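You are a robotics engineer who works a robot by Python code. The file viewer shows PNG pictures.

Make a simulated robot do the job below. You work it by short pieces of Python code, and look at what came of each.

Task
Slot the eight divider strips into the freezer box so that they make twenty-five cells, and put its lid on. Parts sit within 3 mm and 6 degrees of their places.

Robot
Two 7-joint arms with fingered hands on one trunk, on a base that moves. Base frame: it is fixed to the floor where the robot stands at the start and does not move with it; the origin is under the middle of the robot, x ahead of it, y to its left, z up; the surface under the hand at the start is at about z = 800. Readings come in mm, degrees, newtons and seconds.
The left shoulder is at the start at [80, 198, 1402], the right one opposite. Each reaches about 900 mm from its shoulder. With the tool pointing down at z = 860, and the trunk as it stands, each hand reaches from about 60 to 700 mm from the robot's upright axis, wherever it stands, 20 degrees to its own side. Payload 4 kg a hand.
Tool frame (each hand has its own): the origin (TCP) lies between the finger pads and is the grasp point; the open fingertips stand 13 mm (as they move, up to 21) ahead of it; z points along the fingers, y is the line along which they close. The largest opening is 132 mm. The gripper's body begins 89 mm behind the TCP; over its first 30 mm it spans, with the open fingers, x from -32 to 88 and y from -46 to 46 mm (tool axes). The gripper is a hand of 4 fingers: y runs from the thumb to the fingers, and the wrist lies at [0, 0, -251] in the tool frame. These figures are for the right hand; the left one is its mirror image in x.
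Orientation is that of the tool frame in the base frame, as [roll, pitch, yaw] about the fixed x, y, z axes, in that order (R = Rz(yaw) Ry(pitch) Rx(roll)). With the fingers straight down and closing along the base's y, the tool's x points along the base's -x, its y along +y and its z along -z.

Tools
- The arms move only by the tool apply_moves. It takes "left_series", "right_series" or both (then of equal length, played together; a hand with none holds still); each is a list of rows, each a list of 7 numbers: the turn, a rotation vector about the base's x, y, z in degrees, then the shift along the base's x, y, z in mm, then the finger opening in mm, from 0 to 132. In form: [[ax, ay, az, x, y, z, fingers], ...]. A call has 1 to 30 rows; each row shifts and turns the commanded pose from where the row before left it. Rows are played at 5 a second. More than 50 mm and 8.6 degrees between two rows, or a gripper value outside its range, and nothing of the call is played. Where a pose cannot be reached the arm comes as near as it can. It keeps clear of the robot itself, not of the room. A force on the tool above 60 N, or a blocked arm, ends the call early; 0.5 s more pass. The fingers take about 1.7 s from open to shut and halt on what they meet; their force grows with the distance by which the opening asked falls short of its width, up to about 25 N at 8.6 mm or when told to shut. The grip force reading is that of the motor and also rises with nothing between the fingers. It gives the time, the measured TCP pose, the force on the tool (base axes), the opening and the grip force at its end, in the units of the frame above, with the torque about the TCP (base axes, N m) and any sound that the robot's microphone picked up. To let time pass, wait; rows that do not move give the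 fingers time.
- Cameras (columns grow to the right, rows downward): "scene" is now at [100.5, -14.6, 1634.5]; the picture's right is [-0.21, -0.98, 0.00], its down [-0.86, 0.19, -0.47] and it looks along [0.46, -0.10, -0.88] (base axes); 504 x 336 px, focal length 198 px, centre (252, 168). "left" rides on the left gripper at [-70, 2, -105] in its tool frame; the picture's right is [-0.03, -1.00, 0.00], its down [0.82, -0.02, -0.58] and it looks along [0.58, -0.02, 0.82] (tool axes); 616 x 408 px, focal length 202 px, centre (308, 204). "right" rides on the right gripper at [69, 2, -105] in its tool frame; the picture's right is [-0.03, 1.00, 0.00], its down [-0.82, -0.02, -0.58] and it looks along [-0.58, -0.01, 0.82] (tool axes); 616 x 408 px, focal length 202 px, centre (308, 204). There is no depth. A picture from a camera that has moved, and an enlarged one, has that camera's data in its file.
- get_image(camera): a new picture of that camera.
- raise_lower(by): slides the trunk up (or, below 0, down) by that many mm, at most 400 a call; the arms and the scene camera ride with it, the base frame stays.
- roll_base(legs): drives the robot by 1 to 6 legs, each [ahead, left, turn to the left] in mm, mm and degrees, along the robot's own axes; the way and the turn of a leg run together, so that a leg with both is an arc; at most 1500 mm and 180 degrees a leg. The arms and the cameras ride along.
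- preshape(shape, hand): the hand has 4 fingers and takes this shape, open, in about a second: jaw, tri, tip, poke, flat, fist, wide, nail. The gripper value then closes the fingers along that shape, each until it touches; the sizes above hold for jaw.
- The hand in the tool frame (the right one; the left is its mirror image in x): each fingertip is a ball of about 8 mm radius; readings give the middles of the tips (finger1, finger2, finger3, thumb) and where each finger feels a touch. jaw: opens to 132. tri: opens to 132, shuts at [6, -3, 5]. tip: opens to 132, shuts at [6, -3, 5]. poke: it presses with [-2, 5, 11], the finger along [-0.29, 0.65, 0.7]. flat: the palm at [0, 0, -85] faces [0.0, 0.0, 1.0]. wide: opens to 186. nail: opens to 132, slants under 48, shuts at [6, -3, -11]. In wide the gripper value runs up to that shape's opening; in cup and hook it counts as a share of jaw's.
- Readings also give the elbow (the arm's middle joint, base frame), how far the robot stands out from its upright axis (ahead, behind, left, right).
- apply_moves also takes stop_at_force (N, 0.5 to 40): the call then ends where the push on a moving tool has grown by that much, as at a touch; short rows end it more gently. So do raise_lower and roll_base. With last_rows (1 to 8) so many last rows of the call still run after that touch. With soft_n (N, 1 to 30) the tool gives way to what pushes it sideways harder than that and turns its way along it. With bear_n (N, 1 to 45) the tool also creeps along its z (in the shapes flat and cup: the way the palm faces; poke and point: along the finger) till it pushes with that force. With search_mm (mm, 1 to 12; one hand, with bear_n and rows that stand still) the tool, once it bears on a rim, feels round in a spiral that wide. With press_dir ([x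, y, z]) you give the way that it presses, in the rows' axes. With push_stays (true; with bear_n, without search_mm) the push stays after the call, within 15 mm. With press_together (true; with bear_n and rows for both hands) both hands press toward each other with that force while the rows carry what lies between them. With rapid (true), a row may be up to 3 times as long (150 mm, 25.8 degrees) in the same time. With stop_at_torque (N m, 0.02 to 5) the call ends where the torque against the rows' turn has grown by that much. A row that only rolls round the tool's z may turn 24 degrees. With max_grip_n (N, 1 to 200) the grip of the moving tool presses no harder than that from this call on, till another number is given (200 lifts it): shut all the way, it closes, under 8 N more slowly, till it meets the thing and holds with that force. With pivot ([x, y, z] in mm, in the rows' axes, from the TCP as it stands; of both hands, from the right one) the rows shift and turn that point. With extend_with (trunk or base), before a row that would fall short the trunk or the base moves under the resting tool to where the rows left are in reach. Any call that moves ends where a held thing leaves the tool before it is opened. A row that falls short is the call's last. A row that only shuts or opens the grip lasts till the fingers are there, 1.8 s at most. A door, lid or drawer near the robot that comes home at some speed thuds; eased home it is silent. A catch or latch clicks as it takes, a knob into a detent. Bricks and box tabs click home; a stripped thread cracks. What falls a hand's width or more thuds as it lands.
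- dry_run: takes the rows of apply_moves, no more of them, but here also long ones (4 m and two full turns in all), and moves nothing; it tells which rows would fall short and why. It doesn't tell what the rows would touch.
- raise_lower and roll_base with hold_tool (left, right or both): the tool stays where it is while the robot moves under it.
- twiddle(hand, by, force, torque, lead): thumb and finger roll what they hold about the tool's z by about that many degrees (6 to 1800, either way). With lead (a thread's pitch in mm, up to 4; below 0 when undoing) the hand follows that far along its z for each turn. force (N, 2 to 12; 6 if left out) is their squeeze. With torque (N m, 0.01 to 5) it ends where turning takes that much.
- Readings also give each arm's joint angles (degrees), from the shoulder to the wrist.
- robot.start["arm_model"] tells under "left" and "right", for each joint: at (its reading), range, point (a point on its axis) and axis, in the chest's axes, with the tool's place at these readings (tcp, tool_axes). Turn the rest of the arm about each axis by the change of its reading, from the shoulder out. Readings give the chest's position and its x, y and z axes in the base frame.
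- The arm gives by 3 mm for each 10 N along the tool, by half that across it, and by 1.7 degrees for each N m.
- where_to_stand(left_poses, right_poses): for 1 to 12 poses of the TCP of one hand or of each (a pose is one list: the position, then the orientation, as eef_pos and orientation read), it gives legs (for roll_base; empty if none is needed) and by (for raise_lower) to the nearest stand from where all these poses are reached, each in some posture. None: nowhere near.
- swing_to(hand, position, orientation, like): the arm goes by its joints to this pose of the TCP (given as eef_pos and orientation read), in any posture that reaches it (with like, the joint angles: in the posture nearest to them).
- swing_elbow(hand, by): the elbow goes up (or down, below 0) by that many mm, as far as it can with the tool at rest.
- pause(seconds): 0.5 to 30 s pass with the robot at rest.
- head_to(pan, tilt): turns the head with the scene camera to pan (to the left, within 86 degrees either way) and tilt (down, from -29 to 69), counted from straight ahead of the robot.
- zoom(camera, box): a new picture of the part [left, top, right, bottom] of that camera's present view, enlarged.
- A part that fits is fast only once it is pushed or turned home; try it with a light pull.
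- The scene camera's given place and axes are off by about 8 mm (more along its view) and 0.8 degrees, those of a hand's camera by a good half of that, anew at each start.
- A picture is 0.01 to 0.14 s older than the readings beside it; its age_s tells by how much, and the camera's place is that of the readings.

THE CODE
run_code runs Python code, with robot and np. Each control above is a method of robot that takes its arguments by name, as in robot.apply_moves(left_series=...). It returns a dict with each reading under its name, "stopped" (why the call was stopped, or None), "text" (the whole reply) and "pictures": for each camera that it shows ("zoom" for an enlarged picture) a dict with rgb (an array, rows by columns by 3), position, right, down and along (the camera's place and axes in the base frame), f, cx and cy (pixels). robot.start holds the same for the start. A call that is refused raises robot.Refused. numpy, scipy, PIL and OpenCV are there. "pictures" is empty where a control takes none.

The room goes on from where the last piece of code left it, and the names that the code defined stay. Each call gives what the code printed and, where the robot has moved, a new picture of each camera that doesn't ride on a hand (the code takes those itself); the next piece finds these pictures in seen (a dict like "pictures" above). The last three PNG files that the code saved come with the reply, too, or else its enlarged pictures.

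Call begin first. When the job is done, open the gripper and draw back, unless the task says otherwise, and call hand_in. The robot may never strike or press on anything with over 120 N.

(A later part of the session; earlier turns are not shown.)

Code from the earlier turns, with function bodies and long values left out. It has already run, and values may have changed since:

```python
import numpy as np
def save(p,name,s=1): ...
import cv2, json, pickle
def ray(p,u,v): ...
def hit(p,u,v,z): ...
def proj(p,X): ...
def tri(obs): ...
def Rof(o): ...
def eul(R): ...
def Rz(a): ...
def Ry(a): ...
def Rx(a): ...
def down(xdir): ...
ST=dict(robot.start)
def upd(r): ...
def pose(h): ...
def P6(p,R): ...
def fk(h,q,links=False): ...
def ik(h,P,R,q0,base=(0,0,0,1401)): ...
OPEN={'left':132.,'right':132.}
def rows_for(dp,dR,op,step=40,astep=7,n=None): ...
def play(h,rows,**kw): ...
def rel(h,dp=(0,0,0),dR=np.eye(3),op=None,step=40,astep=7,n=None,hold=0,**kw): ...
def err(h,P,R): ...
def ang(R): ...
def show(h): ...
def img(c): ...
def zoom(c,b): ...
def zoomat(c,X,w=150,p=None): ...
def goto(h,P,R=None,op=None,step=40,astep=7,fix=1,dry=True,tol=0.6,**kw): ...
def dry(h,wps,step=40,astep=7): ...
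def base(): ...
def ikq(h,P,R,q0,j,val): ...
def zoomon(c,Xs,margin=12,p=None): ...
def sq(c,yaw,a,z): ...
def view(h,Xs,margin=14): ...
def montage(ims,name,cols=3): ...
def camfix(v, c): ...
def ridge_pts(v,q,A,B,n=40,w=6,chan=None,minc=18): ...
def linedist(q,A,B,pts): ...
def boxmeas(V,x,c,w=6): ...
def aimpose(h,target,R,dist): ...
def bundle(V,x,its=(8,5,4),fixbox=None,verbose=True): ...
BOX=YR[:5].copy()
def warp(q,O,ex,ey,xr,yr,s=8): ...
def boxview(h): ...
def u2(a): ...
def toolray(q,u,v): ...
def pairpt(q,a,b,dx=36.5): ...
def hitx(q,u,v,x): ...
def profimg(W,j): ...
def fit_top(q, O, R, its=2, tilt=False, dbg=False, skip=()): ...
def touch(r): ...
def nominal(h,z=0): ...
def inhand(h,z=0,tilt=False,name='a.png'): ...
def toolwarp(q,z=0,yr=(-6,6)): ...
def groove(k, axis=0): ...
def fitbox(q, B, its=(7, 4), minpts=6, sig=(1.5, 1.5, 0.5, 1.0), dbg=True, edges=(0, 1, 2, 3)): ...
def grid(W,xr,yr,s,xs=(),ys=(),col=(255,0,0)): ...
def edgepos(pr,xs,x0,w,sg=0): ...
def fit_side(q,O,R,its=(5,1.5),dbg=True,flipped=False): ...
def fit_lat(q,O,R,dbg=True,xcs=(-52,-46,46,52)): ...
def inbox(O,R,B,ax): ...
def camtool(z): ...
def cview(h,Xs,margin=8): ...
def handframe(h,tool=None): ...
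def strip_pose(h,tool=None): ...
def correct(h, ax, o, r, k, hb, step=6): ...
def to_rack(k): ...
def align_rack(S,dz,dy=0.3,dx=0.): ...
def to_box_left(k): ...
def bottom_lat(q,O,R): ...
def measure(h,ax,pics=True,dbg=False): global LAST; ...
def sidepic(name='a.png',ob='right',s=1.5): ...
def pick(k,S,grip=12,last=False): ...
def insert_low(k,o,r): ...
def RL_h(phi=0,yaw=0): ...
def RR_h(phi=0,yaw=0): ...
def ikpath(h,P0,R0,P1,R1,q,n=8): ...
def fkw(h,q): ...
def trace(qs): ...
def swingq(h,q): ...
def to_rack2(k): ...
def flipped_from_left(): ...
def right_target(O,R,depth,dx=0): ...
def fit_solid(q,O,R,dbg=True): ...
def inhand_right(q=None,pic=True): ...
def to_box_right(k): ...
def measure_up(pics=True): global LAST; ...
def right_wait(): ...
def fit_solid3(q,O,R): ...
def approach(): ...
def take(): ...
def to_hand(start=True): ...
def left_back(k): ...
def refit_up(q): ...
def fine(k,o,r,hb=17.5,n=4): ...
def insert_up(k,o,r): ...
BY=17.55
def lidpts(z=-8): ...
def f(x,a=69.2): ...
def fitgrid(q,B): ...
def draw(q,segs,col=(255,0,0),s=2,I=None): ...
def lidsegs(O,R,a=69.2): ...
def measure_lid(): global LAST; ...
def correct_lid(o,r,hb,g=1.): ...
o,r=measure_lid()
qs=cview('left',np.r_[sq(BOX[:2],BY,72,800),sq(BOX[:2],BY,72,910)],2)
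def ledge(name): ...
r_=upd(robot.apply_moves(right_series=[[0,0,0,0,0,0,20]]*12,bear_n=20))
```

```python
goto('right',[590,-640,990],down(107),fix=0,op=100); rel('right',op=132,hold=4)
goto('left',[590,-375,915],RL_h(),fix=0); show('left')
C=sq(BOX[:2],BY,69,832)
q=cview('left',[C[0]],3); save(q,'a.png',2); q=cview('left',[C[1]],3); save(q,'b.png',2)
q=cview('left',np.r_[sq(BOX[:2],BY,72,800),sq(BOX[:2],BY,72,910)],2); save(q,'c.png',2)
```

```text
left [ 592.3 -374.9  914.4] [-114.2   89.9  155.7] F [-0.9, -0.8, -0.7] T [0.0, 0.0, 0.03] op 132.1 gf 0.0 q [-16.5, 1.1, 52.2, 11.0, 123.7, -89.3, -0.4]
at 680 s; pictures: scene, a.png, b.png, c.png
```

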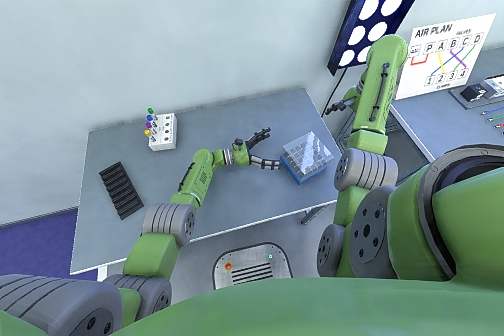

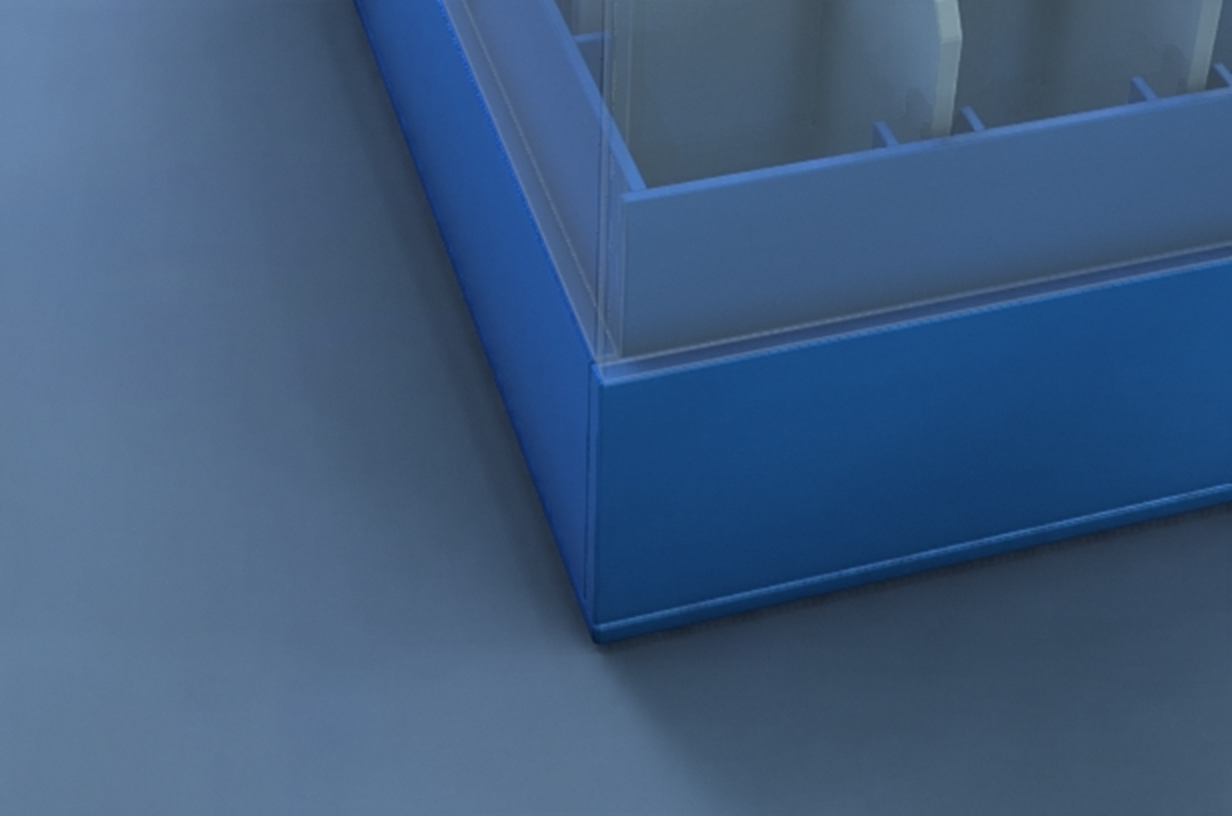

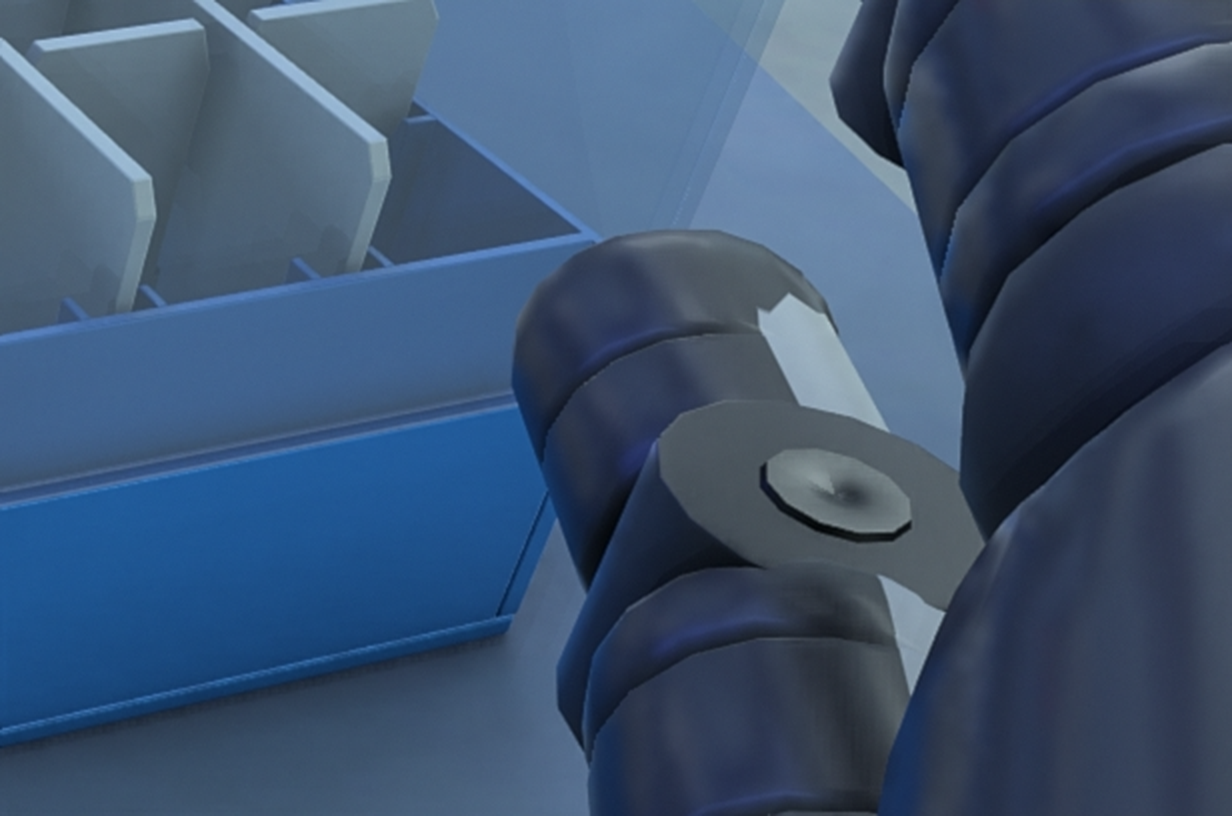

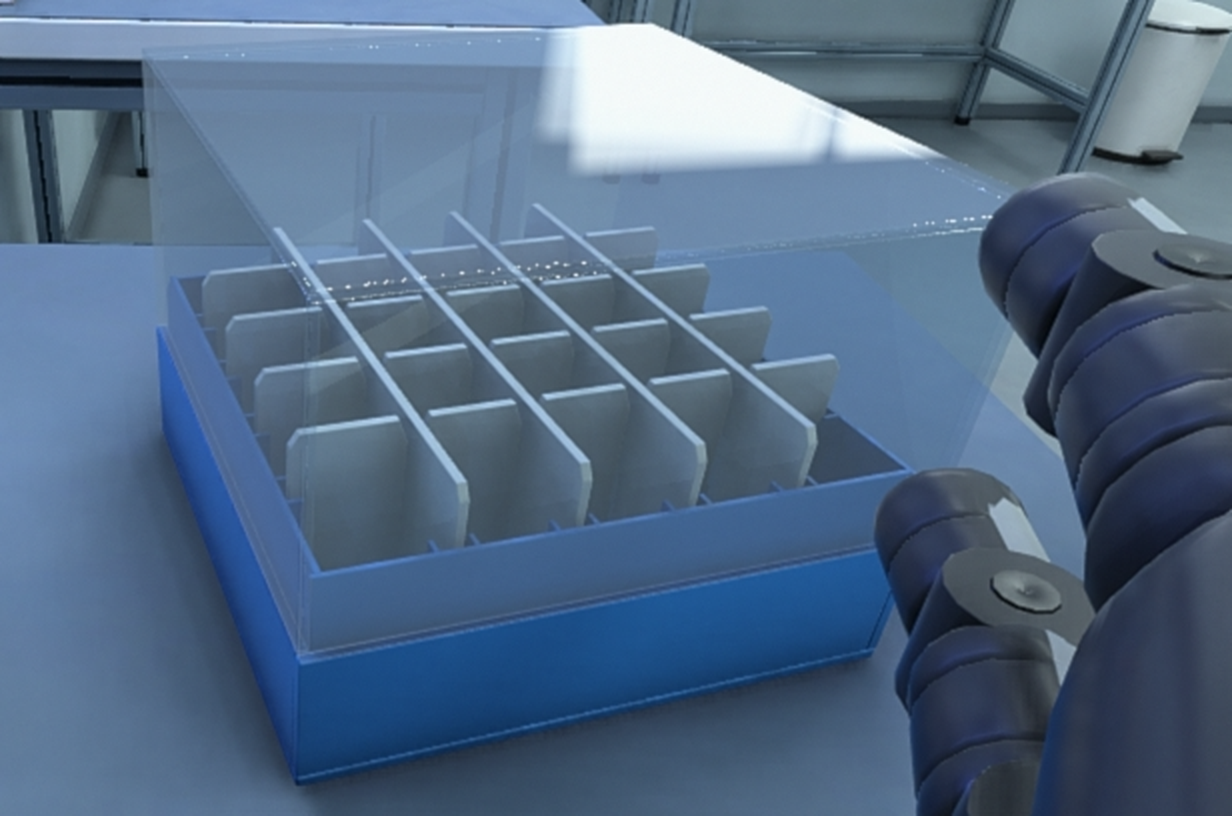

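```python
goto('left',[590,-250,950],RL_h(),fix=0)
goto('left',[590,-150,1040],RL_h(),fix=0)
goto('right',[560,-720,1010],down(107),fix=0)
upd(robot.pause(seconds=2)); show('left'); show('right'); print(touch(ST))
sc=img('scene'); save(zoomat('scene',np.r_[BOX[:2],860],84,sc),'a.png',2); save(zoom('scene',[60,70,380,283]),'b.png',2)
```

```text
left [ 585.3 -149.6 1042.5] [ 34.6  89.6 -55.3] F [-0.4, 0.1, -0.4] T [0.04, -0.03, -0.01] op 132.1 gf 0.1 q [15.2, -18.5, 82.6, 15.8, 136.3, -132.3, 37.8]
right [ 560.5 -720.5 1011. ] [179.8  -0.3 106.9] F [0.1, 0.8, 0.0] T [0.02, 0.01, -0.01] op 132.1 gf 0.1 q [40.9, 7.5, 78.1, 25.6, 57.7, -144.5, -0.5]
[]
at 686 s; pictures: scene, a.png, b.png
```

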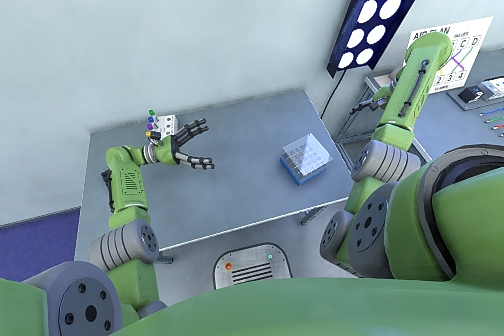

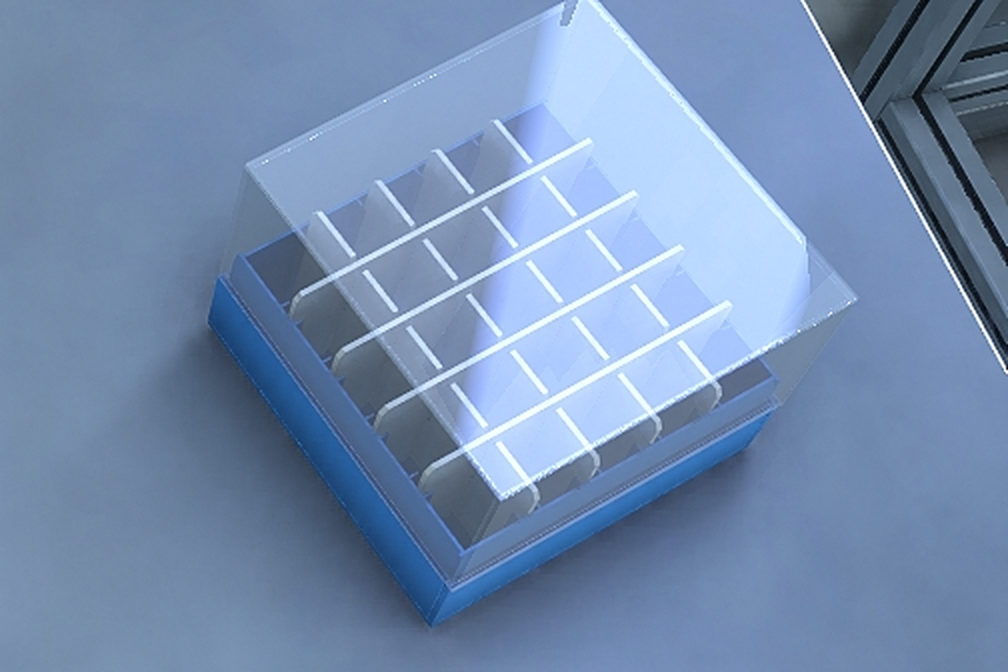

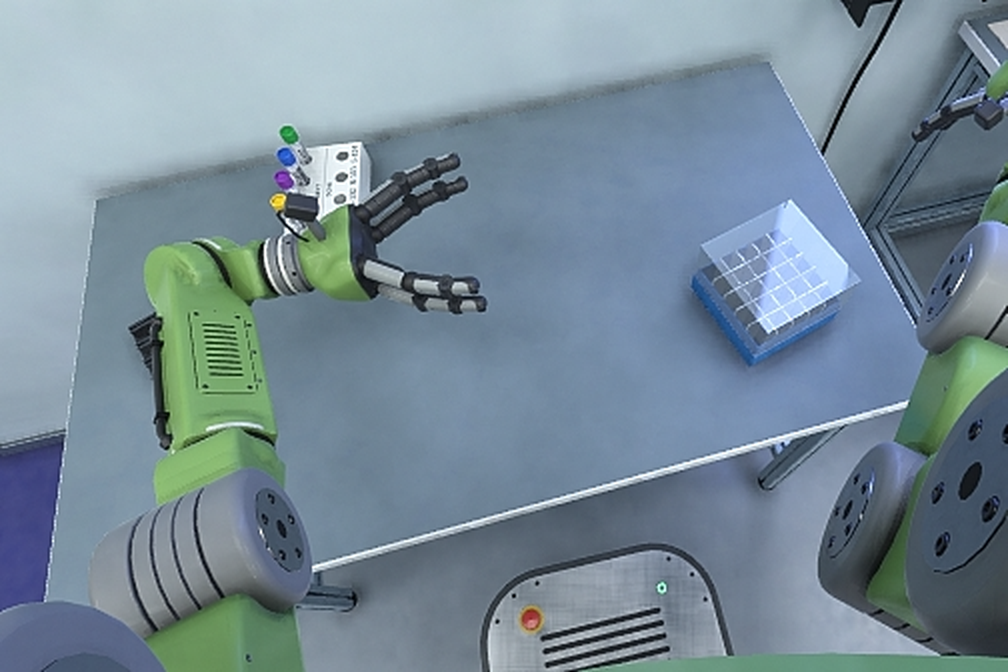

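Request:
hand_in()

```text
Handed in.
```

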